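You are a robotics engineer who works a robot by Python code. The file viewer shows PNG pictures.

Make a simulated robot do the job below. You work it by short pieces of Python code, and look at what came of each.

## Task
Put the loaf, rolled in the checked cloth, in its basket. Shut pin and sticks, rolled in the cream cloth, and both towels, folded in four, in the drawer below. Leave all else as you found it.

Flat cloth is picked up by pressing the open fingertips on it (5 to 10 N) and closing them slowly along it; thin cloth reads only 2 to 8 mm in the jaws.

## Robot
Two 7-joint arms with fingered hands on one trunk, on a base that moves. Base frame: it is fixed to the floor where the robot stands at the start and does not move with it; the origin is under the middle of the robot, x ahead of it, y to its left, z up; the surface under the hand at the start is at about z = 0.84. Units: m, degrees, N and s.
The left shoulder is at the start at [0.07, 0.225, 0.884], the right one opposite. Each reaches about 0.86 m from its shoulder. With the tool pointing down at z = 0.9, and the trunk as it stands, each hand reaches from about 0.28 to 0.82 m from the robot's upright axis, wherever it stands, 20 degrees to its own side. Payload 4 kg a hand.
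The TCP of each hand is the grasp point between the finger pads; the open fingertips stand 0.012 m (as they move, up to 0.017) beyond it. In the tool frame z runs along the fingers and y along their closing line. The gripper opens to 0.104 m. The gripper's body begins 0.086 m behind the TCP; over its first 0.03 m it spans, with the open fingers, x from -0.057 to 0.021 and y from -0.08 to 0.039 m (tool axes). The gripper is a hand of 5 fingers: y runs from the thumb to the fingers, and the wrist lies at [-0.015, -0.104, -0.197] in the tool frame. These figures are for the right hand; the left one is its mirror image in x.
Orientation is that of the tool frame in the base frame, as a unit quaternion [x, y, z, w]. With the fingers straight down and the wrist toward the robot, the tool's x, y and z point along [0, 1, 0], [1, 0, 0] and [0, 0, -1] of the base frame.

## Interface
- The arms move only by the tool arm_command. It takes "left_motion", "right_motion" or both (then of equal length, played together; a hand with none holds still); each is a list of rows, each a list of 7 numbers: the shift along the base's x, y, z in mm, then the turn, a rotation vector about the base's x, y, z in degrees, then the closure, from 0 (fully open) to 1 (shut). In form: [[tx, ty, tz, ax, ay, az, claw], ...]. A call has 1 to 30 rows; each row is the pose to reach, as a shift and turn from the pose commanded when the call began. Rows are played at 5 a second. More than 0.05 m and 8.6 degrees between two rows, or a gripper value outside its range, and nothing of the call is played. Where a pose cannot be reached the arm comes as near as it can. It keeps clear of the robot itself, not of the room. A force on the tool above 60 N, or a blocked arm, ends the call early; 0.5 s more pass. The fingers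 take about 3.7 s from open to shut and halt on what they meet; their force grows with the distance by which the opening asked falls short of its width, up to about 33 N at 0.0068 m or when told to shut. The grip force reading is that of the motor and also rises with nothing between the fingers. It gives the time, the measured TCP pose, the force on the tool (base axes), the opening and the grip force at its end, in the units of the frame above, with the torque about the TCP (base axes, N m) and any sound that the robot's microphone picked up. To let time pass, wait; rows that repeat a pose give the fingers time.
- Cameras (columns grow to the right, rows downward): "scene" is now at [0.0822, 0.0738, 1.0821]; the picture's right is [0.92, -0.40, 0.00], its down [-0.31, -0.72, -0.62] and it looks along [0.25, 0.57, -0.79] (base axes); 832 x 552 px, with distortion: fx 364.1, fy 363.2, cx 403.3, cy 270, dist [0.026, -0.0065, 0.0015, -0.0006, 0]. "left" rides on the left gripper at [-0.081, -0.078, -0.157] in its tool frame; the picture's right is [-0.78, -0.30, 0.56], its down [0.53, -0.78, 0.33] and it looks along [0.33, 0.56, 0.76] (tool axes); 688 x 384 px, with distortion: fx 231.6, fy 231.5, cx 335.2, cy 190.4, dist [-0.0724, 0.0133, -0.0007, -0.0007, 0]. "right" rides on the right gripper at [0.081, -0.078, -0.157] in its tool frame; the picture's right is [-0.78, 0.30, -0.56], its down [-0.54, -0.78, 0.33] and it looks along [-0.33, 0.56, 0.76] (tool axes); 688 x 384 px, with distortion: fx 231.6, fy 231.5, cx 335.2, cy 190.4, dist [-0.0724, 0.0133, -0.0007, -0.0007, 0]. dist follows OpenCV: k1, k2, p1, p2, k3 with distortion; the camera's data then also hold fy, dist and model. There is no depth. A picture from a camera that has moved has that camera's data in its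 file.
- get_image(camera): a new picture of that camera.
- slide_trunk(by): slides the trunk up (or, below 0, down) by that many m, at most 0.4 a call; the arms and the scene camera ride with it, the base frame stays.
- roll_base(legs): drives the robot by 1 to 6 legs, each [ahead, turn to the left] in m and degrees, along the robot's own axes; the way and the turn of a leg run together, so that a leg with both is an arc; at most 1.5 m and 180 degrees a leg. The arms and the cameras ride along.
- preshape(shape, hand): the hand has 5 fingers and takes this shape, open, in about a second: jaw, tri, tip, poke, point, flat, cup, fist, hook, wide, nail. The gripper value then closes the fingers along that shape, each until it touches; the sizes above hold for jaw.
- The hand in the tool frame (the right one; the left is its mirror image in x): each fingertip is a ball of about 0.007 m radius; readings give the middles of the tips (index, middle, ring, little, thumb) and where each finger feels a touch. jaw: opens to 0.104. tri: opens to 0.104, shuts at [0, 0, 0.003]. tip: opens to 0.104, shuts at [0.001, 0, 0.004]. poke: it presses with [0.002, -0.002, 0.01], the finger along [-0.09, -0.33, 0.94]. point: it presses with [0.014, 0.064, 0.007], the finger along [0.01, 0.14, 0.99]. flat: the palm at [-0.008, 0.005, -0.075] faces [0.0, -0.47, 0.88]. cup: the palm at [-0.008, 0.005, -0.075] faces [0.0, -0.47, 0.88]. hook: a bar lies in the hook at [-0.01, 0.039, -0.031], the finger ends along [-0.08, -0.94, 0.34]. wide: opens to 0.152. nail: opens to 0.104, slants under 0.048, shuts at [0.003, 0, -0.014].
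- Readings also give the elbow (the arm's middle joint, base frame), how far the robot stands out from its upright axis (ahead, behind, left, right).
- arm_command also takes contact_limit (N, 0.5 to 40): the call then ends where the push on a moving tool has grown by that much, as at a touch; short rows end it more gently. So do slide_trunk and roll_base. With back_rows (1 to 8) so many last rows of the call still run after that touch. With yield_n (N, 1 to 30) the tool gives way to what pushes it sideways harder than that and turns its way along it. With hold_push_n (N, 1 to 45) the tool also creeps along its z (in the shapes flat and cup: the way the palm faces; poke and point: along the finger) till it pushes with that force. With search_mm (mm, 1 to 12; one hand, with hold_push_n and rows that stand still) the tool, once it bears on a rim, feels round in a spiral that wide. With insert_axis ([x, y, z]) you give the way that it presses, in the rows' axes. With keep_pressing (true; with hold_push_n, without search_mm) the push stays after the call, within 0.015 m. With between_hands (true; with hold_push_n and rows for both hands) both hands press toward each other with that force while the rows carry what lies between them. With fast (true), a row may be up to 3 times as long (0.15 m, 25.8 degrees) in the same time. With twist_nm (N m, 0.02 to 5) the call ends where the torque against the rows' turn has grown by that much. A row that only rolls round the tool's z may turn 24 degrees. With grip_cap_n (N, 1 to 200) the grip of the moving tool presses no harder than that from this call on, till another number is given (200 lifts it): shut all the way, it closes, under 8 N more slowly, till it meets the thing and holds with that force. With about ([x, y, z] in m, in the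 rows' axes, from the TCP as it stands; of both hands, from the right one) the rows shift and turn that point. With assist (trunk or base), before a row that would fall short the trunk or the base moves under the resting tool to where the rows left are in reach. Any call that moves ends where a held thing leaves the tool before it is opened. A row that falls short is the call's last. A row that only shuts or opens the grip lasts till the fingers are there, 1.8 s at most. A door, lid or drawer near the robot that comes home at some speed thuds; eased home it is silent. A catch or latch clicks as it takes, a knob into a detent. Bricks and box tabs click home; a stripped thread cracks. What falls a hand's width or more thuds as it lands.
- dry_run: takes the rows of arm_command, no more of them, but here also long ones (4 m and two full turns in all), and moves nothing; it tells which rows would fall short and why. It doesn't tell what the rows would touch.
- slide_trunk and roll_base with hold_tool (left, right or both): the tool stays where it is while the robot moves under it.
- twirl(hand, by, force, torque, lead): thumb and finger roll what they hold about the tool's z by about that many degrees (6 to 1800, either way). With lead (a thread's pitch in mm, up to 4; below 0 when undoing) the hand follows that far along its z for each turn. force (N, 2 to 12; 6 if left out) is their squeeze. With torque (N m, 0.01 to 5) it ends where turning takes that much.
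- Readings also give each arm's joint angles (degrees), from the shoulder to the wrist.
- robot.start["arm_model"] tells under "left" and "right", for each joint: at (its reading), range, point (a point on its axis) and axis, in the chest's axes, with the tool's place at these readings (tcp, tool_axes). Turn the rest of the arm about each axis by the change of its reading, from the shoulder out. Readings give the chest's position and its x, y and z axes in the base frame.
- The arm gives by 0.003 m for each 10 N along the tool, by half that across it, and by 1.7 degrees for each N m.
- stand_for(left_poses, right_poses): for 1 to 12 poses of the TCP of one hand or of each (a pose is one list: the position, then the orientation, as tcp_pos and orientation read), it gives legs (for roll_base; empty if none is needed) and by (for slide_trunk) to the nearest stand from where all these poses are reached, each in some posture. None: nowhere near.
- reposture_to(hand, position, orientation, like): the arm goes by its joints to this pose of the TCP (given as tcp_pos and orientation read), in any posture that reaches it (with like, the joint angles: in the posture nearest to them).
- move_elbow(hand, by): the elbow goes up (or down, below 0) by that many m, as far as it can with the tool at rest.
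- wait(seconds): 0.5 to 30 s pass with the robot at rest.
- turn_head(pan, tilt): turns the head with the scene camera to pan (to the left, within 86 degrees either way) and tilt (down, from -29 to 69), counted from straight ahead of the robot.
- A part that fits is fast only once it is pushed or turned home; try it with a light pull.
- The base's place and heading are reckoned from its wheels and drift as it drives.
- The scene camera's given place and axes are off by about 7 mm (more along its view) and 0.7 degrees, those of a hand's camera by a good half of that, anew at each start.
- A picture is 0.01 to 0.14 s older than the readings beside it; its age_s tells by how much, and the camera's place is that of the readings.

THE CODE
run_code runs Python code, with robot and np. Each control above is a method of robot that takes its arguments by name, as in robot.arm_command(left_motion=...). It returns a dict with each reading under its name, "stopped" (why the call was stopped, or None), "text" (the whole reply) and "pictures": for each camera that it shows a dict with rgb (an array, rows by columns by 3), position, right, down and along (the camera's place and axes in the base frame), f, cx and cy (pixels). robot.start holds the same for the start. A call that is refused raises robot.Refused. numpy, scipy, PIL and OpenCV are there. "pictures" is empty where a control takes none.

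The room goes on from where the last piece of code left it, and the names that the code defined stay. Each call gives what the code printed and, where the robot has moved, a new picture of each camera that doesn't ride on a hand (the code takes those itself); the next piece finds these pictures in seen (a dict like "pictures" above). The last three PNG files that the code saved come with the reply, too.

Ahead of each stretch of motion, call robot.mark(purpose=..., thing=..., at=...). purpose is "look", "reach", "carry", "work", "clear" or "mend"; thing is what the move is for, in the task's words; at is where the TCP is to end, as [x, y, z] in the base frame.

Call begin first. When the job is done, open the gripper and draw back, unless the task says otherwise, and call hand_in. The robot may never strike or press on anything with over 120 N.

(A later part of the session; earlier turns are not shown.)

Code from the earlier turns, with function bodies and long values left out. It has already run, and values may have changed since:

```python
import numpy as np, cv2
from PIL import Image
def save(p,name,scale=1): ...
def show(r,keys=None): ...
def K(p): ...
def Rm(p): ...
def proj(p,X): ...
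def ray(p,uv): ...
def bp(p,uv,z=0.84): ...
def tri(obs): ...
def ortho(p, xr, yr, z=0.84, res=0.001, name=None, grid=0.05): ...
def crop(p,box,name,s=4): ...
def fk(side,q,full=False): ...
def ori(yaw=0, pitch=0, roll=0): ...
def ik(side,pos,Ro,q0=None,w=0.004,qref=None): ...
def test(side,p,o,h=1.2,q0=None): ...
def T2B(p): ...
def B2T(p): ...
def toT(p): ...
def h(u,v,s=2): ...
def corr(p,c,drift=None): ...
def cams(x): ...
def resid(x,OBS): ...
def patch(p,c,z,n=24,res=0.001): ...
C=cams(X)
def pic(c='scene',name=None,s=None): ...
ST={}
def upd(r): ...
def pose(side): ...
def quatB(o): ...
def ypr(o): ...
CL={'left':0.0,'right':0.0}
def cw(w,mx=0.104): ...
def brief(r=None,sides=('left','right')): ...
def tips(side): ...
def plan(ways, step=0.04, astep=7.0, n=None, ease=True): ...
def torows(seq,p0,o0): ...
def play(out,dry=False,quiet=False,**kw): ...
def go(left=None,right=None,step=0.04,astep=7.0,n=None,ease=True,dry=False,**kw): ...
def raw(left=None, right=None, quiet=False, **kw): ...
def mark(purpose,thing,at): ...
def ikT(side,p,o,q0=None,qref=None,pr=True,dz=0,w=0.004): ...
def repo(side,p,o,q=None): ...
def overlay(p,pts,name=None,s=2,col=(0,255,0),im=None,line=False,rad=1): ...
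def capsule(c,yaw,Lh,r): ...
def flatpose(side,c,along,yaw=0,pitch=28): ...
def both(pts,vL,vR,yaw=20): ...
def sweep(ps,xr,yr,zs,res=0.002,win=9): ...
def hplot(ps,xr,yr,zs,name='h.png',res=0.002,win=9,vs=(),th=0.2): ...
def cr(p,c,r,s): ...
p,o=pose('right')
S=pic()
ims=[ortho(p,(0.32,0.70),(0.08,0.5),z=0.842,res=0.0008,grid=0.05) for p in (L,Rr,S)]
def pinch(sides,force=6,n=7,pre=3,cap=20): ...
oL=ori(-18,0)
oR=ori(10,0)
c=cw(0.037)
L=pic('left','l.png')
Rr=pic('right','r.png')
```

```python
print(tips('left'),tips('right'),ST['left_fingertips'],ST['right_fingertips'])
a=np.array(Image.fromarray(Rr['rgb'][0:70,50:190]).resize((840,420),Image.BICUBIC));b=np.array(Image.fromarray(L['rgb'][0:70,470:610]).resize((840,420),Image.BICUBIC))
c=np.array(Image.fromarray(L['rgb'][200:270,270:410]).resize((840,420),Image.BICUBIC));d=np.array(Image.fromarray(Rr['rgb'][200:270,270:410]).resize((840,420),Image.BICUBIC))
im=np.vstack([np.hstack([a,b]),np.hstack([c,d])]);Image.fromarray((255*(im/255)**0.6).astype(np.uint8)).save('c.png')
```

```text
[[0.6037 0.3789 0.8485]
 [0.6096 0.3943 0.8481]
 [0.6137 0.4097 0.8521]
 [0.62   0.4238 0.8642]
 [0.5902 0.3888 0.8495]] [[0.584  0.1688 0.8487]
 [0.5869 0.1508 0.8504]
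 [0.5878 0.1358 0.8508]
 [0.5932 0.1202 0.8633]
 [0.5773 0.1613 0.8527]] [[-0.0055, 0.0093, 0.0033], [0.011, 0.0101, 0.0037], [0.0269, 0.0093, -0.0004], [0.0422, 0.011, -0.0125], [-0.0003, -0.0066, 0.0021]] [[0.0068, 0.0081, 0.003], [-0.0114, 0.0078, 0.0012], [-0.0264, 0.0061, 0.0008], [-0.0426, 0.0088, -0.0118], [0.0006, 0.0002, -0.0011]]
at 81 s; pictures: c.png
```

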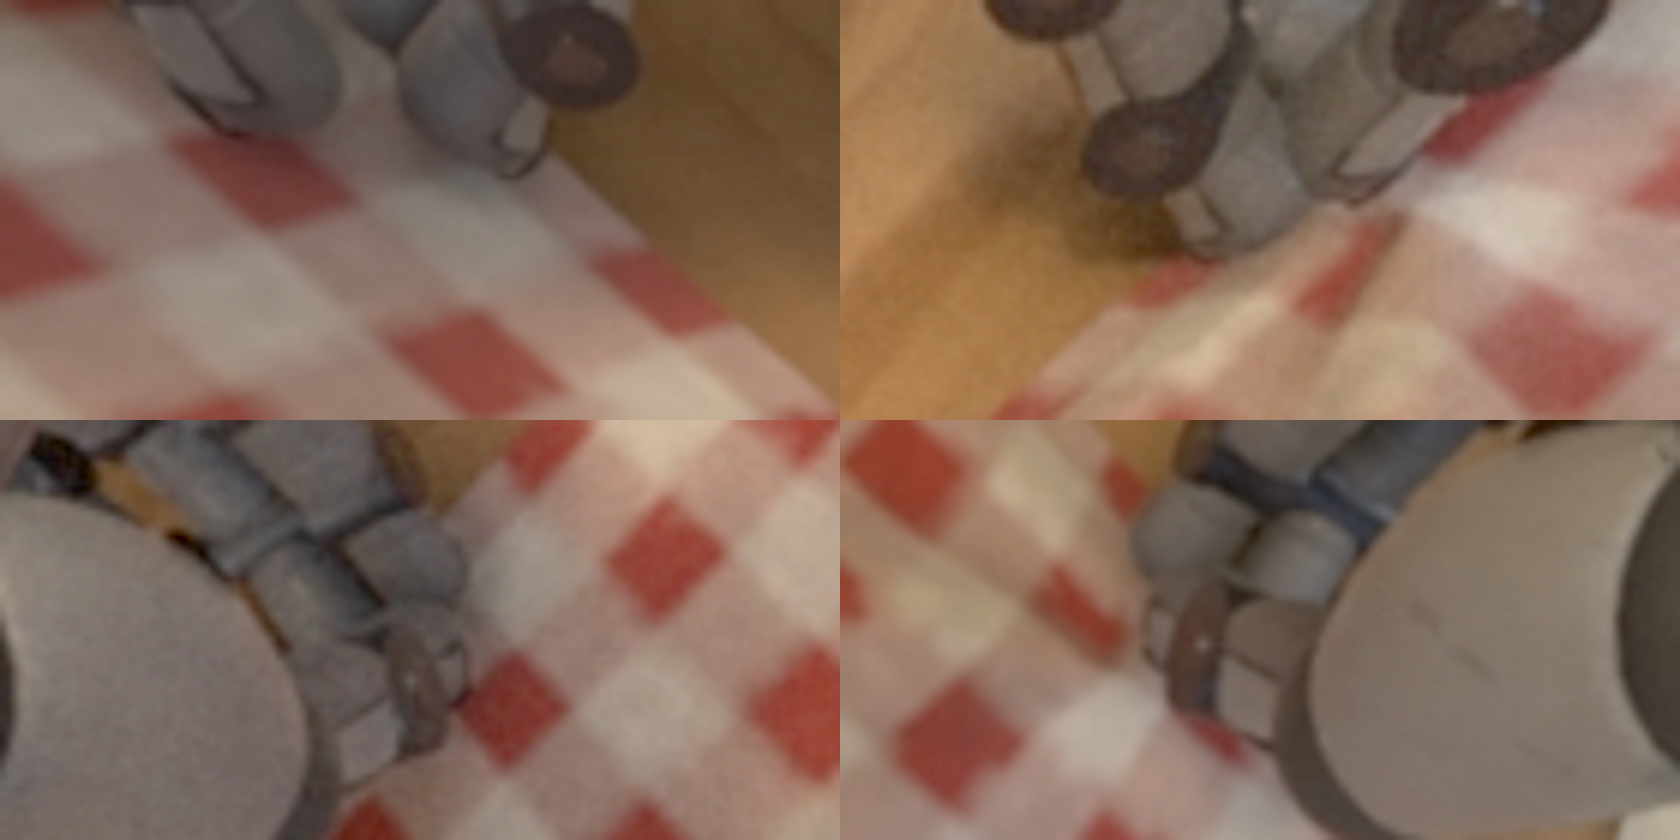

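```python
def pinch(sides,force=8,pre=5,cap=20,anchor=None,dw=0.006):
    # anchor: {side:+1 thumb stands still, -1 fingers stand still, 0 both move}
    a={};w0={s:0.104*(1-CL[s]) for s in sides};n=int(np.ceil((max(w0.values())-0.016)/dw))
    for s in sides:
        k=(anchor or {}).get(s,0);y=pose(s)[1][:,1].copy();y[2]=0;y/=np.linalg.norm(y)
        rows=[[0,0,0,CL[s]]]*pre
        for w in np.linspace(w0[s],0.016,n+1)[1:]: rows.append(list(-k*y*(w0[s]-w)/2)+[cw(w)])
        rows+=[list(-k*y*(w0[s]-0.008)/2)+[1.0]]*3
        a[s]=rows
    return raw(**a,hold_push_n=force,grip_cap_n=cap)
mark("mend","the checked cloth",[0.573,0.392,0.853])
CL['left']=CL['right']=0.94
oL=ori(-15,2.5);oR=ori(10,2.5);c=cw(0.052)
go(left=[([0.594,0.388,0.866],ori(-17,1),cw(0.02)),([0.574,0.392,0.868],oL,c)],
   right=[([0.574,0.16,0.866],ori(10,1),cw(0.02)),([0.556,0.157,0.868],oR,c)],step=0.01)
L=pic('left');Rr=pic('right')
ims=[ortho(p,(0.42,0.68),(0.08,0.48),z=0.842,res=0.0006,grid=0.05) for p in (L,Rr)]
Image.fromarray(np.hstack(ims)).save('o1.png');print(tips('left'),tips('right'))
```

```text
t 82.8 stopped: None ["left joints allow a turn about the tool's z of: [100.0, -120.0]", "right joints allow a turn about the tool's z of: [130.0, -110.0]"]
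  left [0.5746 0.3926 0.8656] ypr [-15.    1.9   0.1] F [ 2.4  1.4 -0.8] w 0.0499 g 0.1 q [ 43.  19. -41.  85.  25. -72.  25.] el [0.23 0.62 0.98]
  right [0.5563 0.1566 0.8663] ypr [10.   2.1 -0.2] F [0.5 0.5 0.3] w 0.0514 g 0.1 q [ 44.  27. -46.  90.  28. -71.  32.] el [ 0.21 -0.06  1.  ]
[[0.6047 0.3775 0.8612]
 [0.6093 0.3948 0.8626]
 [0.6135 0.4115 0.8668]
 [0.6195 0.4243 0.8793]
 [0.5417 0.4019 0.8615]] [[0.5877 0.1682 0.8635]
 [0.5909 0.1511 0.8639]
 [0.5952 0.1366 0.8668]
 [0.5987 0.1209 0.8796]
 [0.5242 0.151  0.8623]]
at 83 s; pictures: scene, o1.png
```

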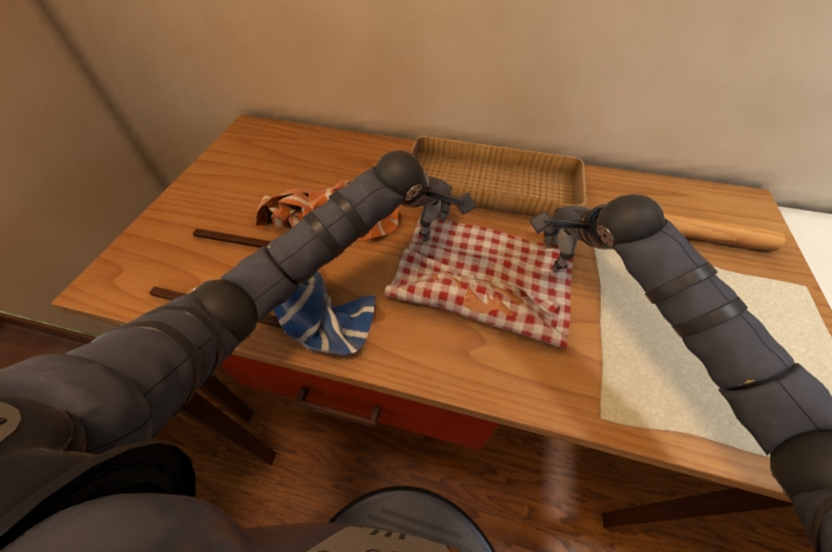

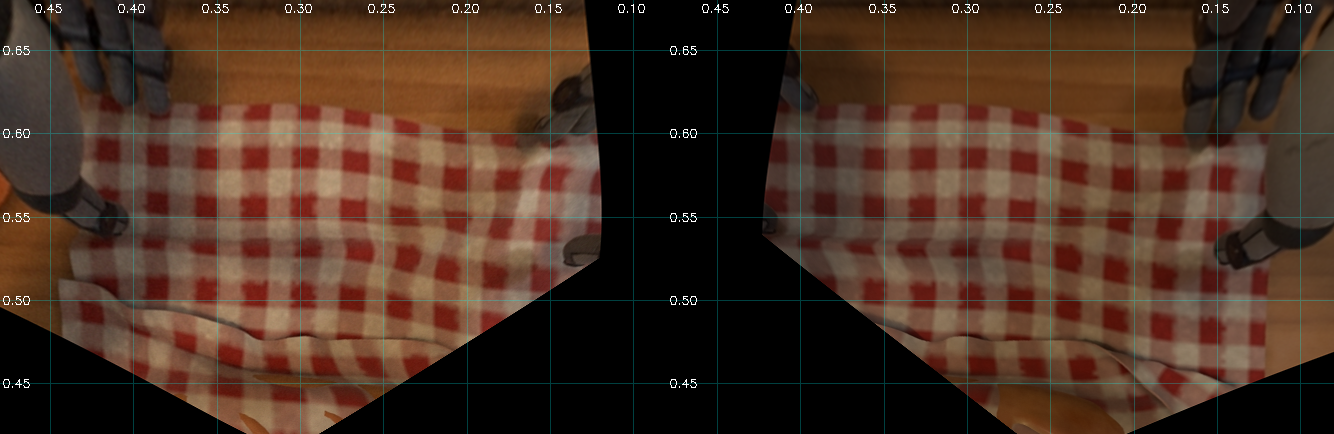

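```python
go(left=[([0.580,0.39,0.855],ori(-15,2))],right=[([0.562,0.158,0.855],ori(10,1.5))],step=0.01,quiet=True)
pinch(['left','right'],anchor={'left':1,'right':1})
print(ST['left_fingertips'],ST['right_fingertips'])
L=pic('left','l.png');Rr=pic('right','r.png')
```

```text
t 87.1 stopped: None ['left_mean force: [3.38, -0.45, 9.97]', 'left_touch: [-, -, -, -, [-0.0041, -0.0044, 0.0088]]', 'right_mean force: [1.76, 0.82, 8.99]', "left joints allow a turn about the tool's z of: [110.0, -120.0]", "right joints allow a turn about the tool's z of: [140.0, -120.0]"]
  left [0.559  0.3939 0.8527] ypr [-15.2   3.2  -0.3] F [ 0.5 -1.1 12.2] w 0.0 g 0.1 q [ 39.  21. -41.  89.  24. -70.  26.] el [0.22 0.63 0.97]
  right [0.5412 0.1552 0.8513] ypr [10.   2.4  0.4] F [ 1.7 -0.2  9.8] w 0.0098 g 19.7 q [ 41.  28. -46.  92.  27. -69.  33.] el [ 0.2  -0.07  0.99]
[[-0.0066, 0.0041, 0.0054], [0.0106, 0.0064, 0.0043], [0.0286, 0.0001, 0.0002], [0.0427, 0.0033, -0.0121], [-0.0017, -0.0052, 0.0024]] [[0.0063, 0.0118, 0.004], [-0.0107, 0.009, 0.0024], [-0.0261, 0.0082, -0.0003], [-0.0432, 0.0099, -0.0123], [0.0015, -0.0003, -0.0024]]
at 88 s; pictures: scene, l.png, r.png
```

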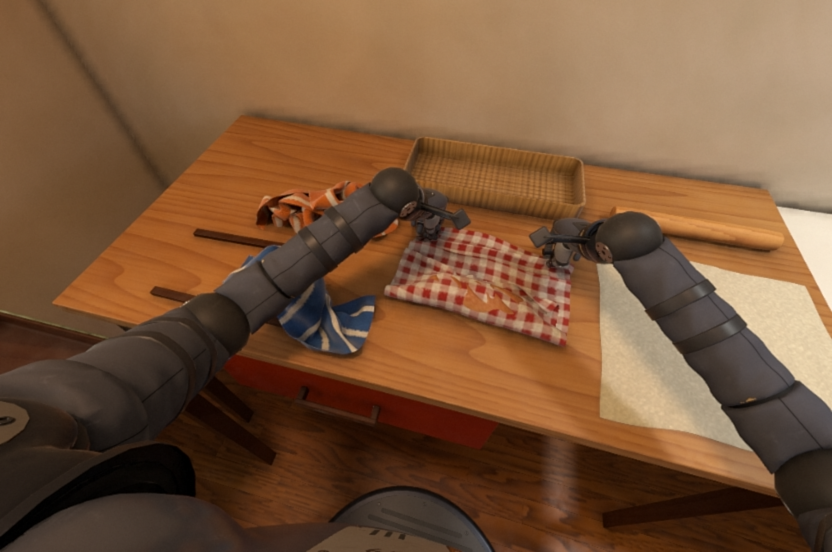

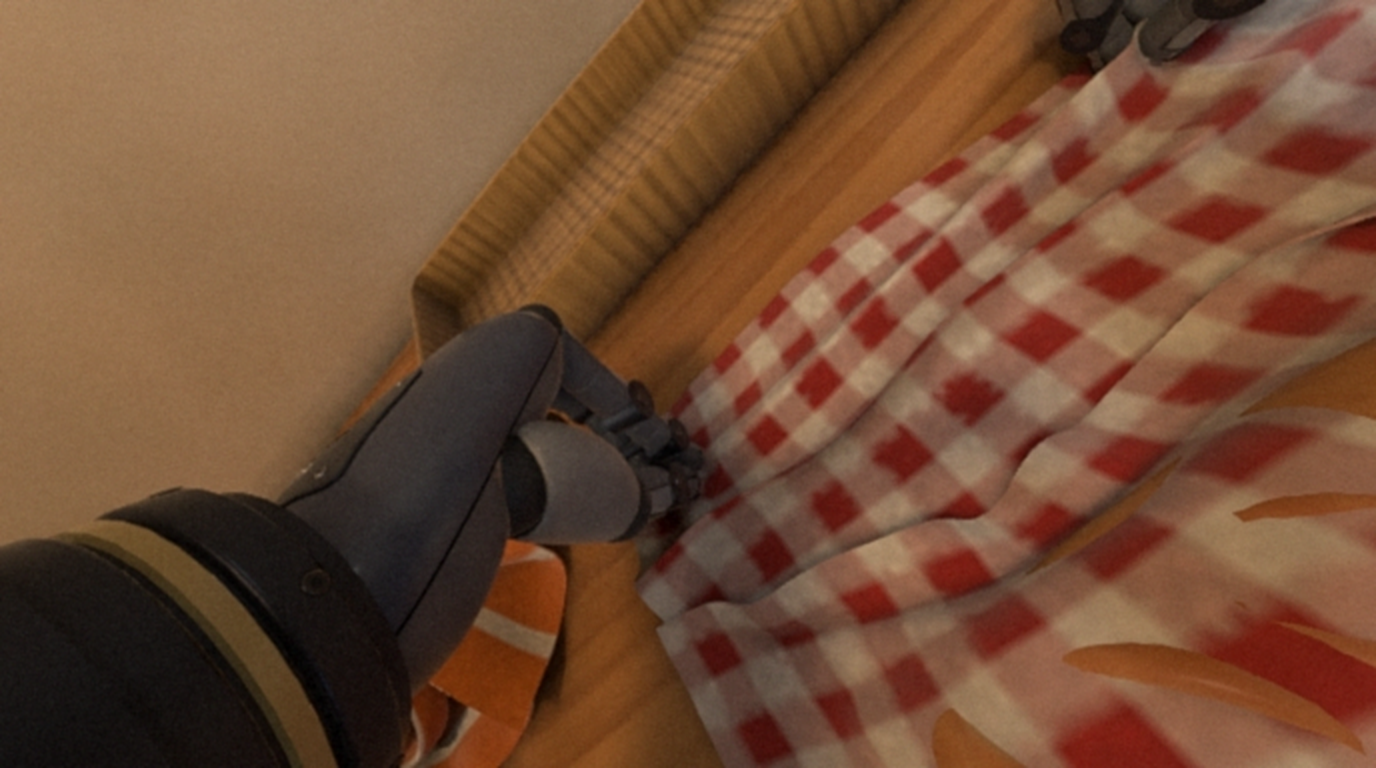

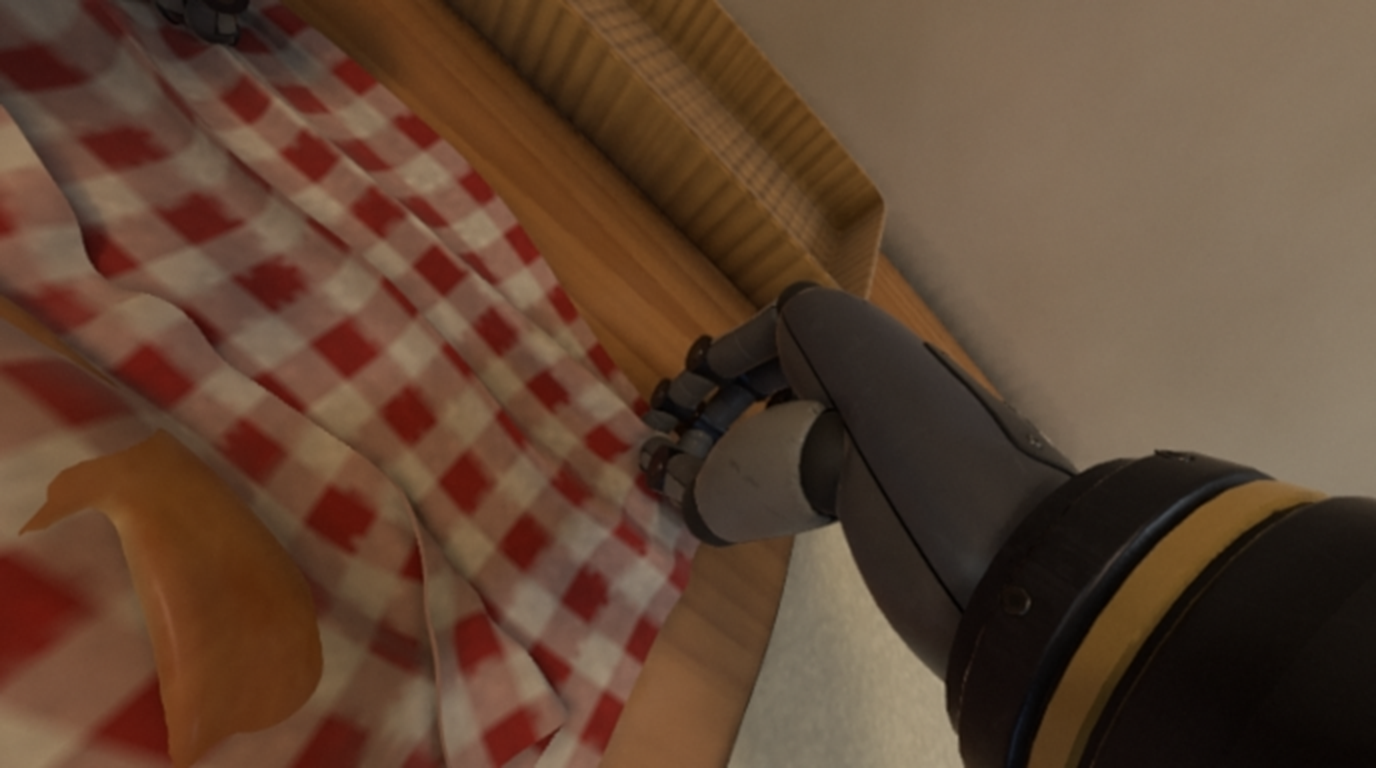

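```python
mark("mend","the checked cloth",[0.54,0.395,0.853])
go(left=[([0.559,0.394,0.87],ori(-15,2),cw(0.016)),([0.548,0.394,0.885],ori(-12,1),cw(0.06))],step=0.012)
L=pic('left','l.png');Rr=pic('right');S=pic()
ims=[ortho(p,(0.42,0.68),(0.08,0.48),z=0.845,res=0.0006,grid=0.05) for p in (L,Rr)]
Image.fromarray(np.hstack(ims)).save('o1.png');print(tips('left'))
H,Q=hplot([L,Rr],(0.42,0.66),(0.14,0.46),np.arange(0.83,0.89,0.001),vs=(0.2,0.25,0.3,0.35,0.38),th=0.5,res=0.0015,win=8)
```

```text
t 90.5 stopped: None ["left joints allow a turn about the tool's z of: [110.0, -90.0]"]
  left [0.5478 0.3954 0.8783] ypr [-12.2   0.5   0.2] F [0.2 0.7 0.9] w 0.0588 g 0.1 q [ 41.  20. -41.  92.  24. -78.  29.] el [0.22 0.62 0.98]
[[0.5823 0.3816 0.8748]
 [0.5862 0.3976 0.8744]
 [0.5909 0.4145 0.8783]
 [0.5959 0.4282 0.8906]
 [0.5106 0.4032 0.8749]]
at 90 s; pictures: scene, l.png, o1.png, h.png
```

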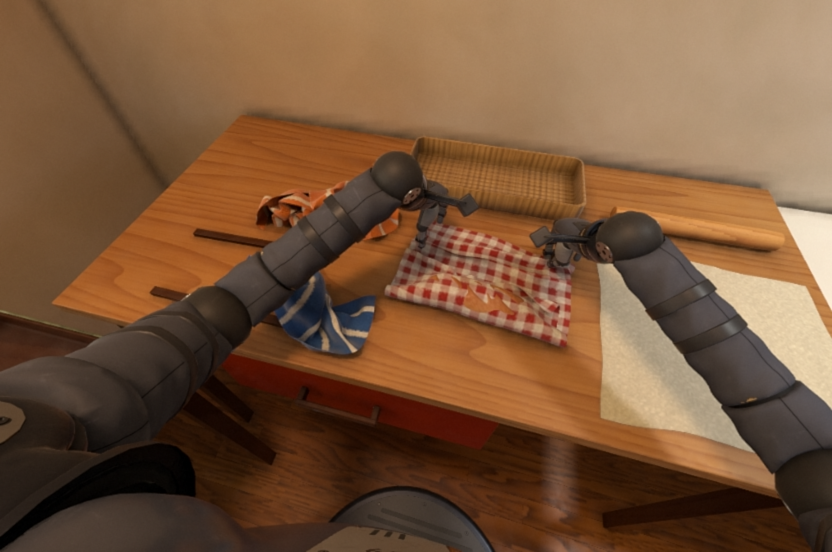

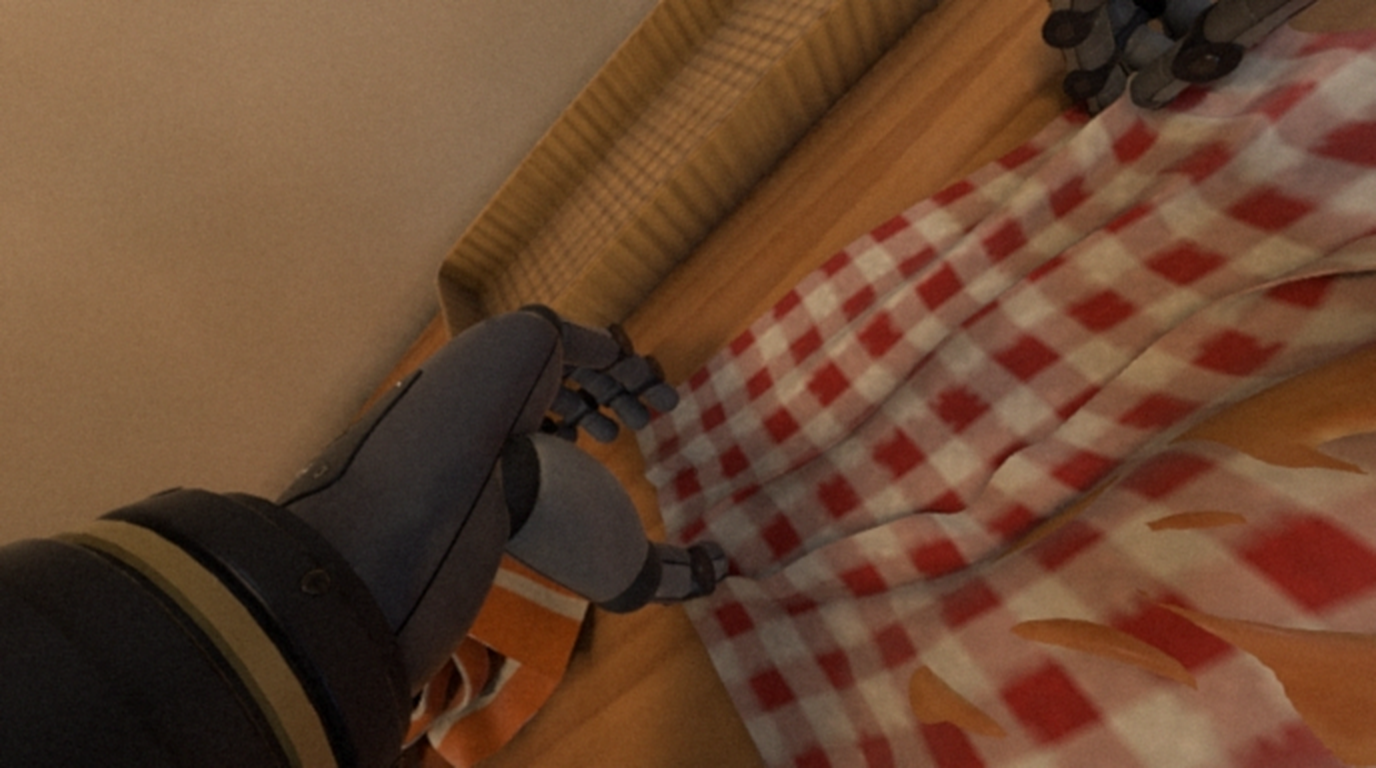

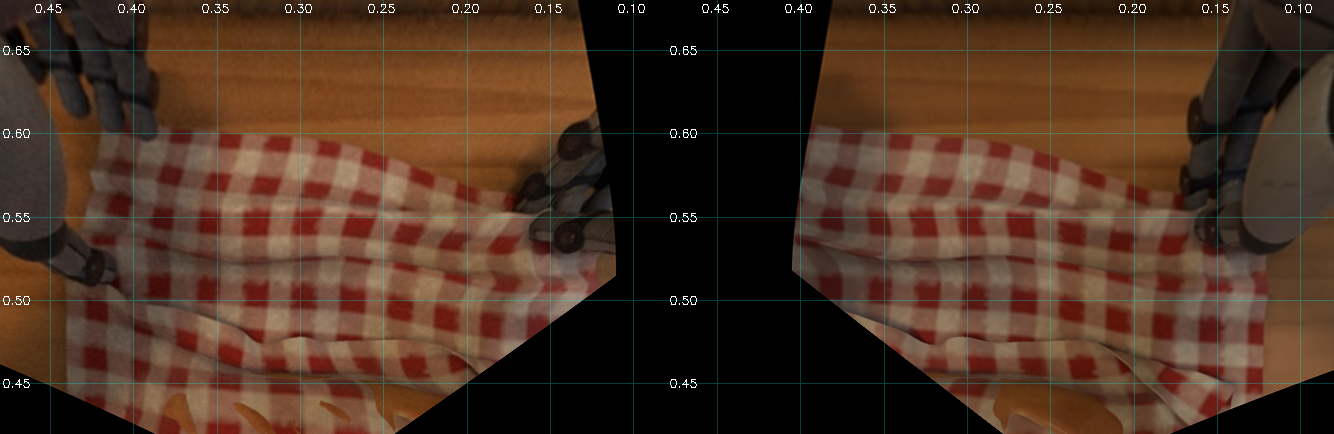

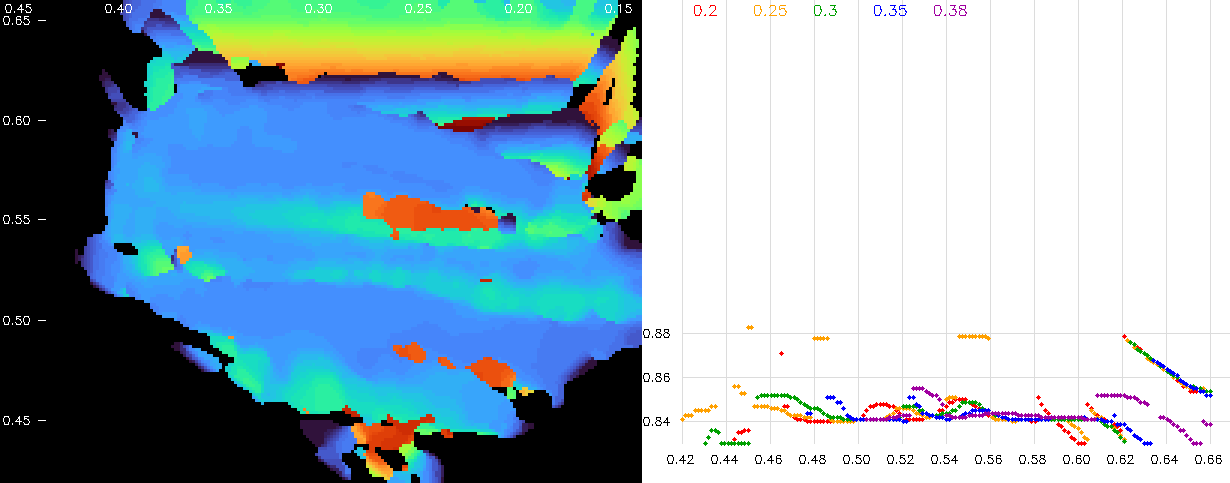

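```python
o=ori(-12,1);c=cw(0.068)
go(left=[([0.556,0.378,0.868],o,c),([0.556,0.376,0.855],o,c)],step=0.01,quiet=True)
r=raw(left=[[0,0,0,c]]*4+[[0,0,0,cw(w)] for w in np.linspace(0.062,0.016,9)]+[[0,0,0,1]]*3,hold_push_n=6)
print(ST['left_fingertips'])
L=pic('left','l.png');Rr=pic('right','r.png')
```

```text
t 98.9 stopped: None ['left_mean force: [-0.03, 0.67, 5.04]', 'left_touch: [[-0.0112, 0.0099, 0.0123], -, -, -, -]', 'right_mean force: [0.68, 0.34, 10.44]', "left joints allow a turn about the tool's z of: [110.0, -110.0]"]
  left [0.5566 0.3757 0.8513] ypr [-11.7   1.   -0. ] F [0.  0.2 5.6] w 0.0062 g 20.2 q [ 40.  17. -42.  87.  20. -74.  30.] el [0.22 0.6  0.97]
[[-0.006, 0.0106, 0.0034], [0.0114, 0.0075, 0.0023], [0.0284, 0.006, 0.0007], [0.0416, 0.0078, -0.0119], [-0.0007, -0.0013, -0.0013]]
at 99 s; pictures: scene, l.png, r.png
```

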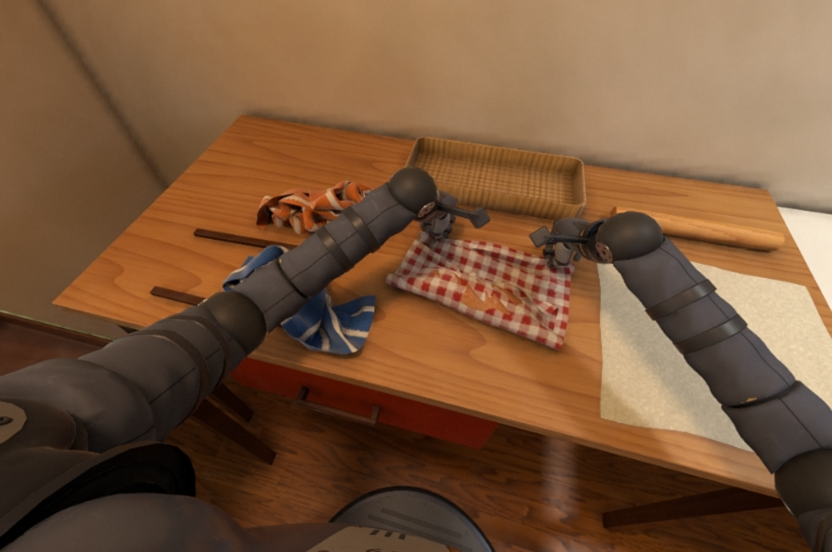

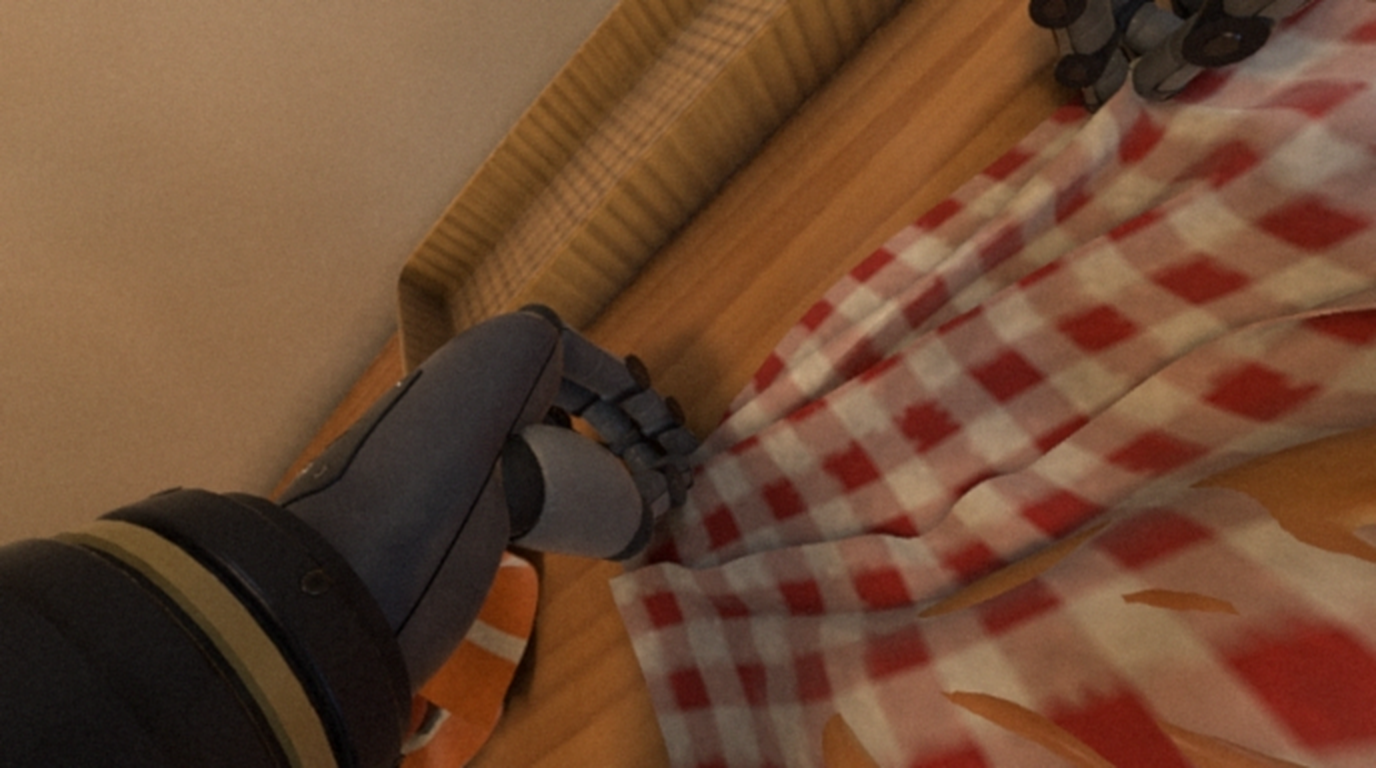

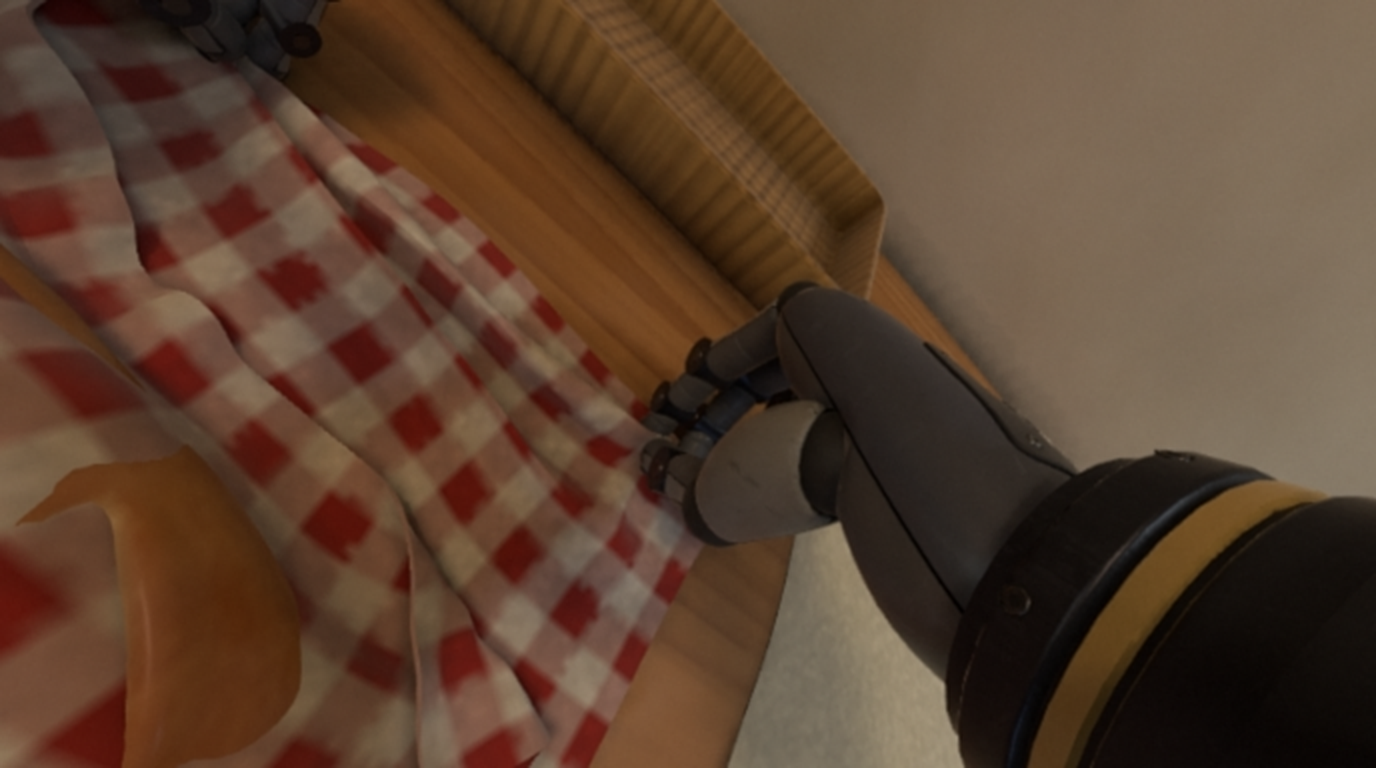

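```python
LC=np.array([0.415,0.293]);th=np.radians(13);nn=np.array([np.cos(th),-np.sin(th)]);aa=np.array([np.sin(th),np.cos(th)])
def lf(n,a,z): return list(LC+n*nn+a*aa)+[z]
mark("work","the checked cloth",lf(-0.05,0.113,0.89))
r=go(left=[(lf(0.112,0.113,0.885),ori(-14,2)),(lf(0.075,0.114,0.925),ori(-18,4)),(lf(0.035,0.114,0.935),ori(-22,6))],
     right=[(lf(0.148,-0.107,0.895),ori(10,2)),(lf(0.105,-0.108,0.95),ori(8,4)),(lf(0.045,-0.108,0.975),ori(6,6))],step=0.016)
L=pic('left','l.png');Rr=pic('right','r.png');S=pic()
```

```text
t 102.9 stopped: None ["left joints allow a turn about the tool's z of: [210.0, -70.0]", "right joints allow a turn about the tool's z of: [30.0, -230.0]"]
  left [0.4746 0.3962 0.9321] ypr [-22.2   5.4   0.1] F [ 0.   1.  -0.4] w 0.0036 g 19.7 q [ 36.  28. -37. 115.  29. -83.  27.] el [0.19 0.67 0.97]
  right [0.4341 0.1771 0.9682] ypr [ 6.2  5.2 -0.2] F [ 0.2 -0.4 -0.7] w 0.005 g 20.3 q [ 42.  32. -44. 125.  25. -97.  48.] el [ 0.19 -0.09  1.  ]
at 103 s; pictures: scene, l.png, r.png
```

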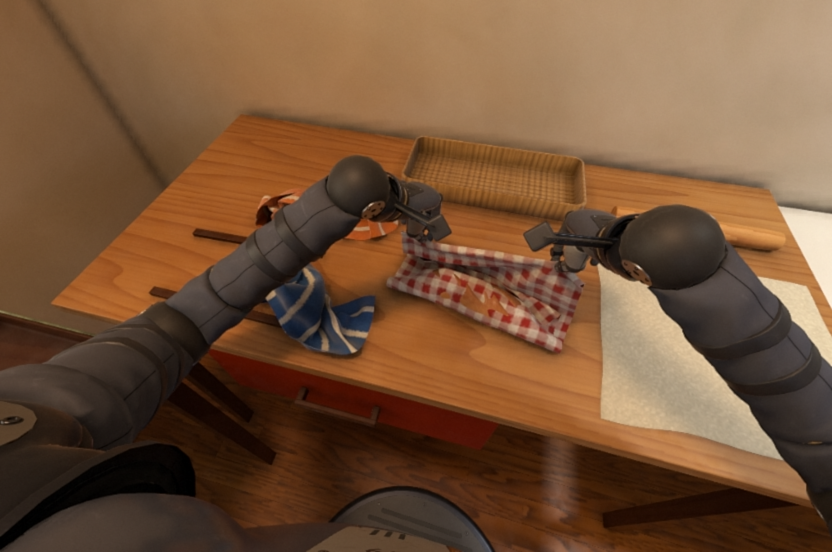

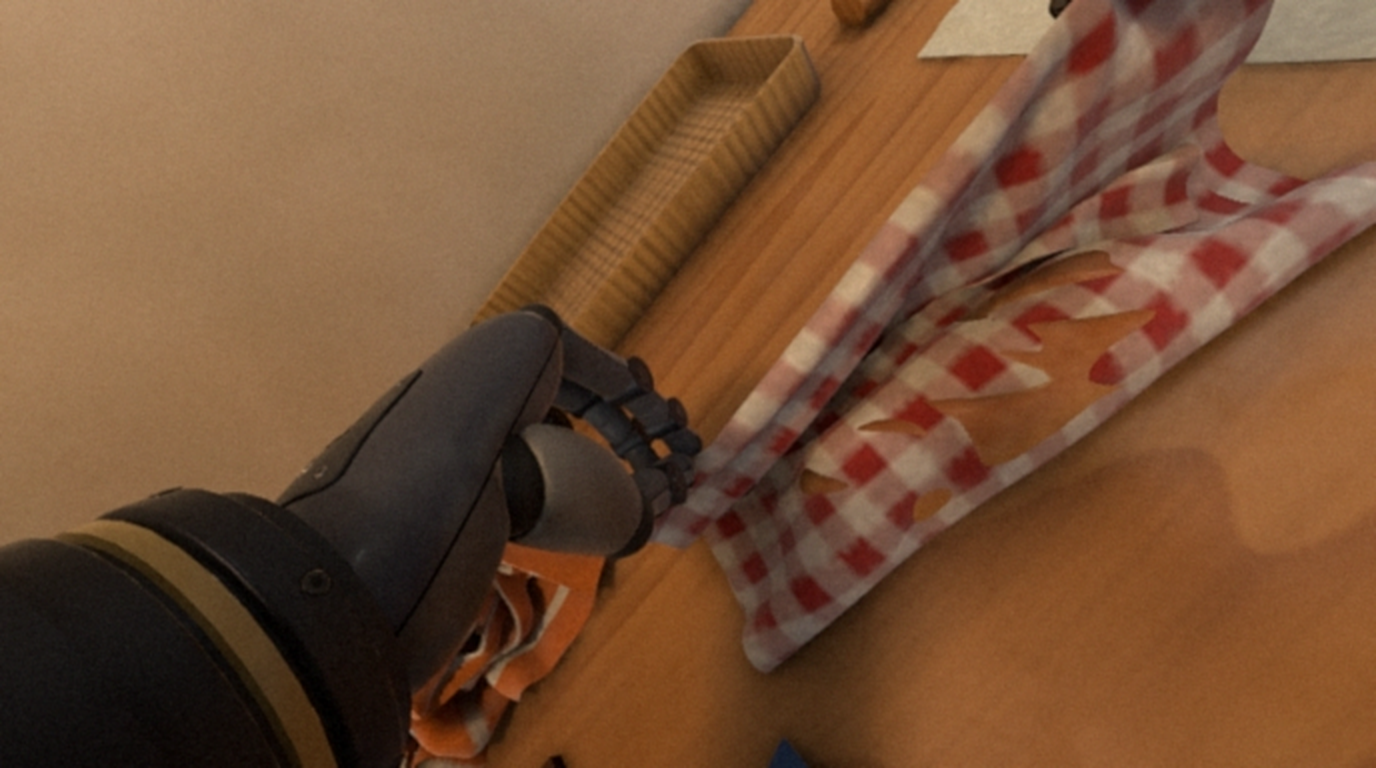

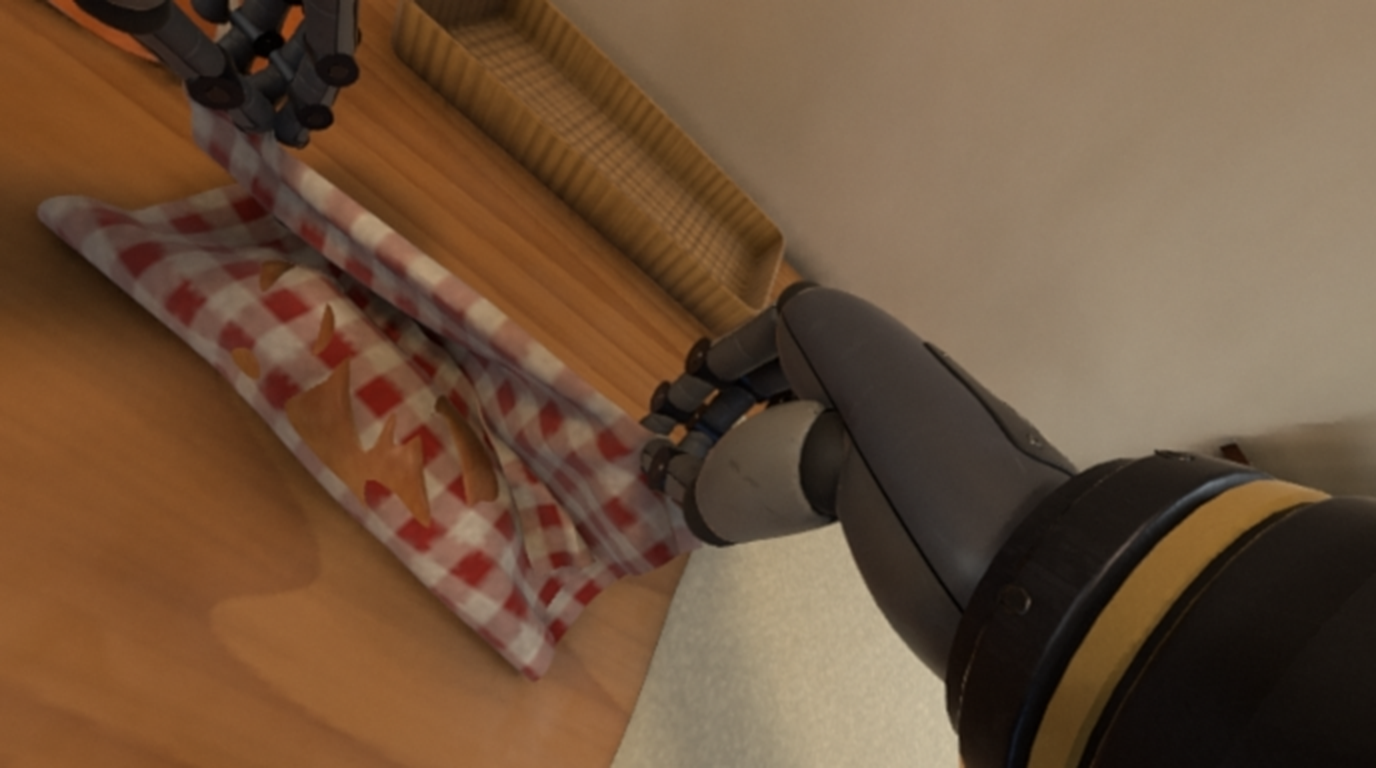

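```python
Lw=[(lf(-0.02,0.114,0.935),ori(-24,4)),(lf(-0.065,0.114,0.905),ori(-26,2))]
Rw=[(lf(-0.035,-0.108,0.96),ori(8,4)),(lf(-0.095,-0.108,0.91),ori(12,0))]
go(left=Lw,right=Rw,dry=True)
r=go(left=Lw,right=Rw,step=0.018)
L=pic('left','l.png');Rr=pic('right','r.png');S=pic()
crop(S,(340,200,640,400),'c.png',4)
```

```text
6 rows; every row is in reach
left fingertips at the last pose, as now bent (base frame): [[0.289, 0.478, 0.901], [0.291, 0.497, 0.903], [0.292, 0.514, 0.904], [0.296, 0.528, 0.917], [0.281, 0.488, 0.905]]
right fingertips at the last pose, as now bent (base frame): [[0.255, 0.277, 0.906], [0.259, 0.259, 0.908], [0.262, 0.243, 0.91], [0.27, 0.23, 0.922], [0.247, 0.268, 0.911]]
t 105.7 stopped: None ["left joints allow a turn about the tool's z of: [230.0, -40.0]", "right joints allow a turn about the tool's z of: [10.0, -260.0]"]
  left [0.3774 0.4186 0.905 ] ypr [-25.8   2.2  -0.3] F [1.  2.7 1. ] w 0.0036 g 19.7 q [ 23.  38. -36. 131.  30. -84.  30.] el [0.13 0.72 0.96]
  right [0.298 0.209 0.91 ] ypr [11.8  0.3 -0.2] F [-0.1 -1.4 -0.9] w 0.005 g 20.2 q [  29.   33.  -56.  142.   16. -103.   56.] el [ 0.14 -0.1   0.96]
at 106 s; pictures: scene, l.png, r.png, c.png
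```

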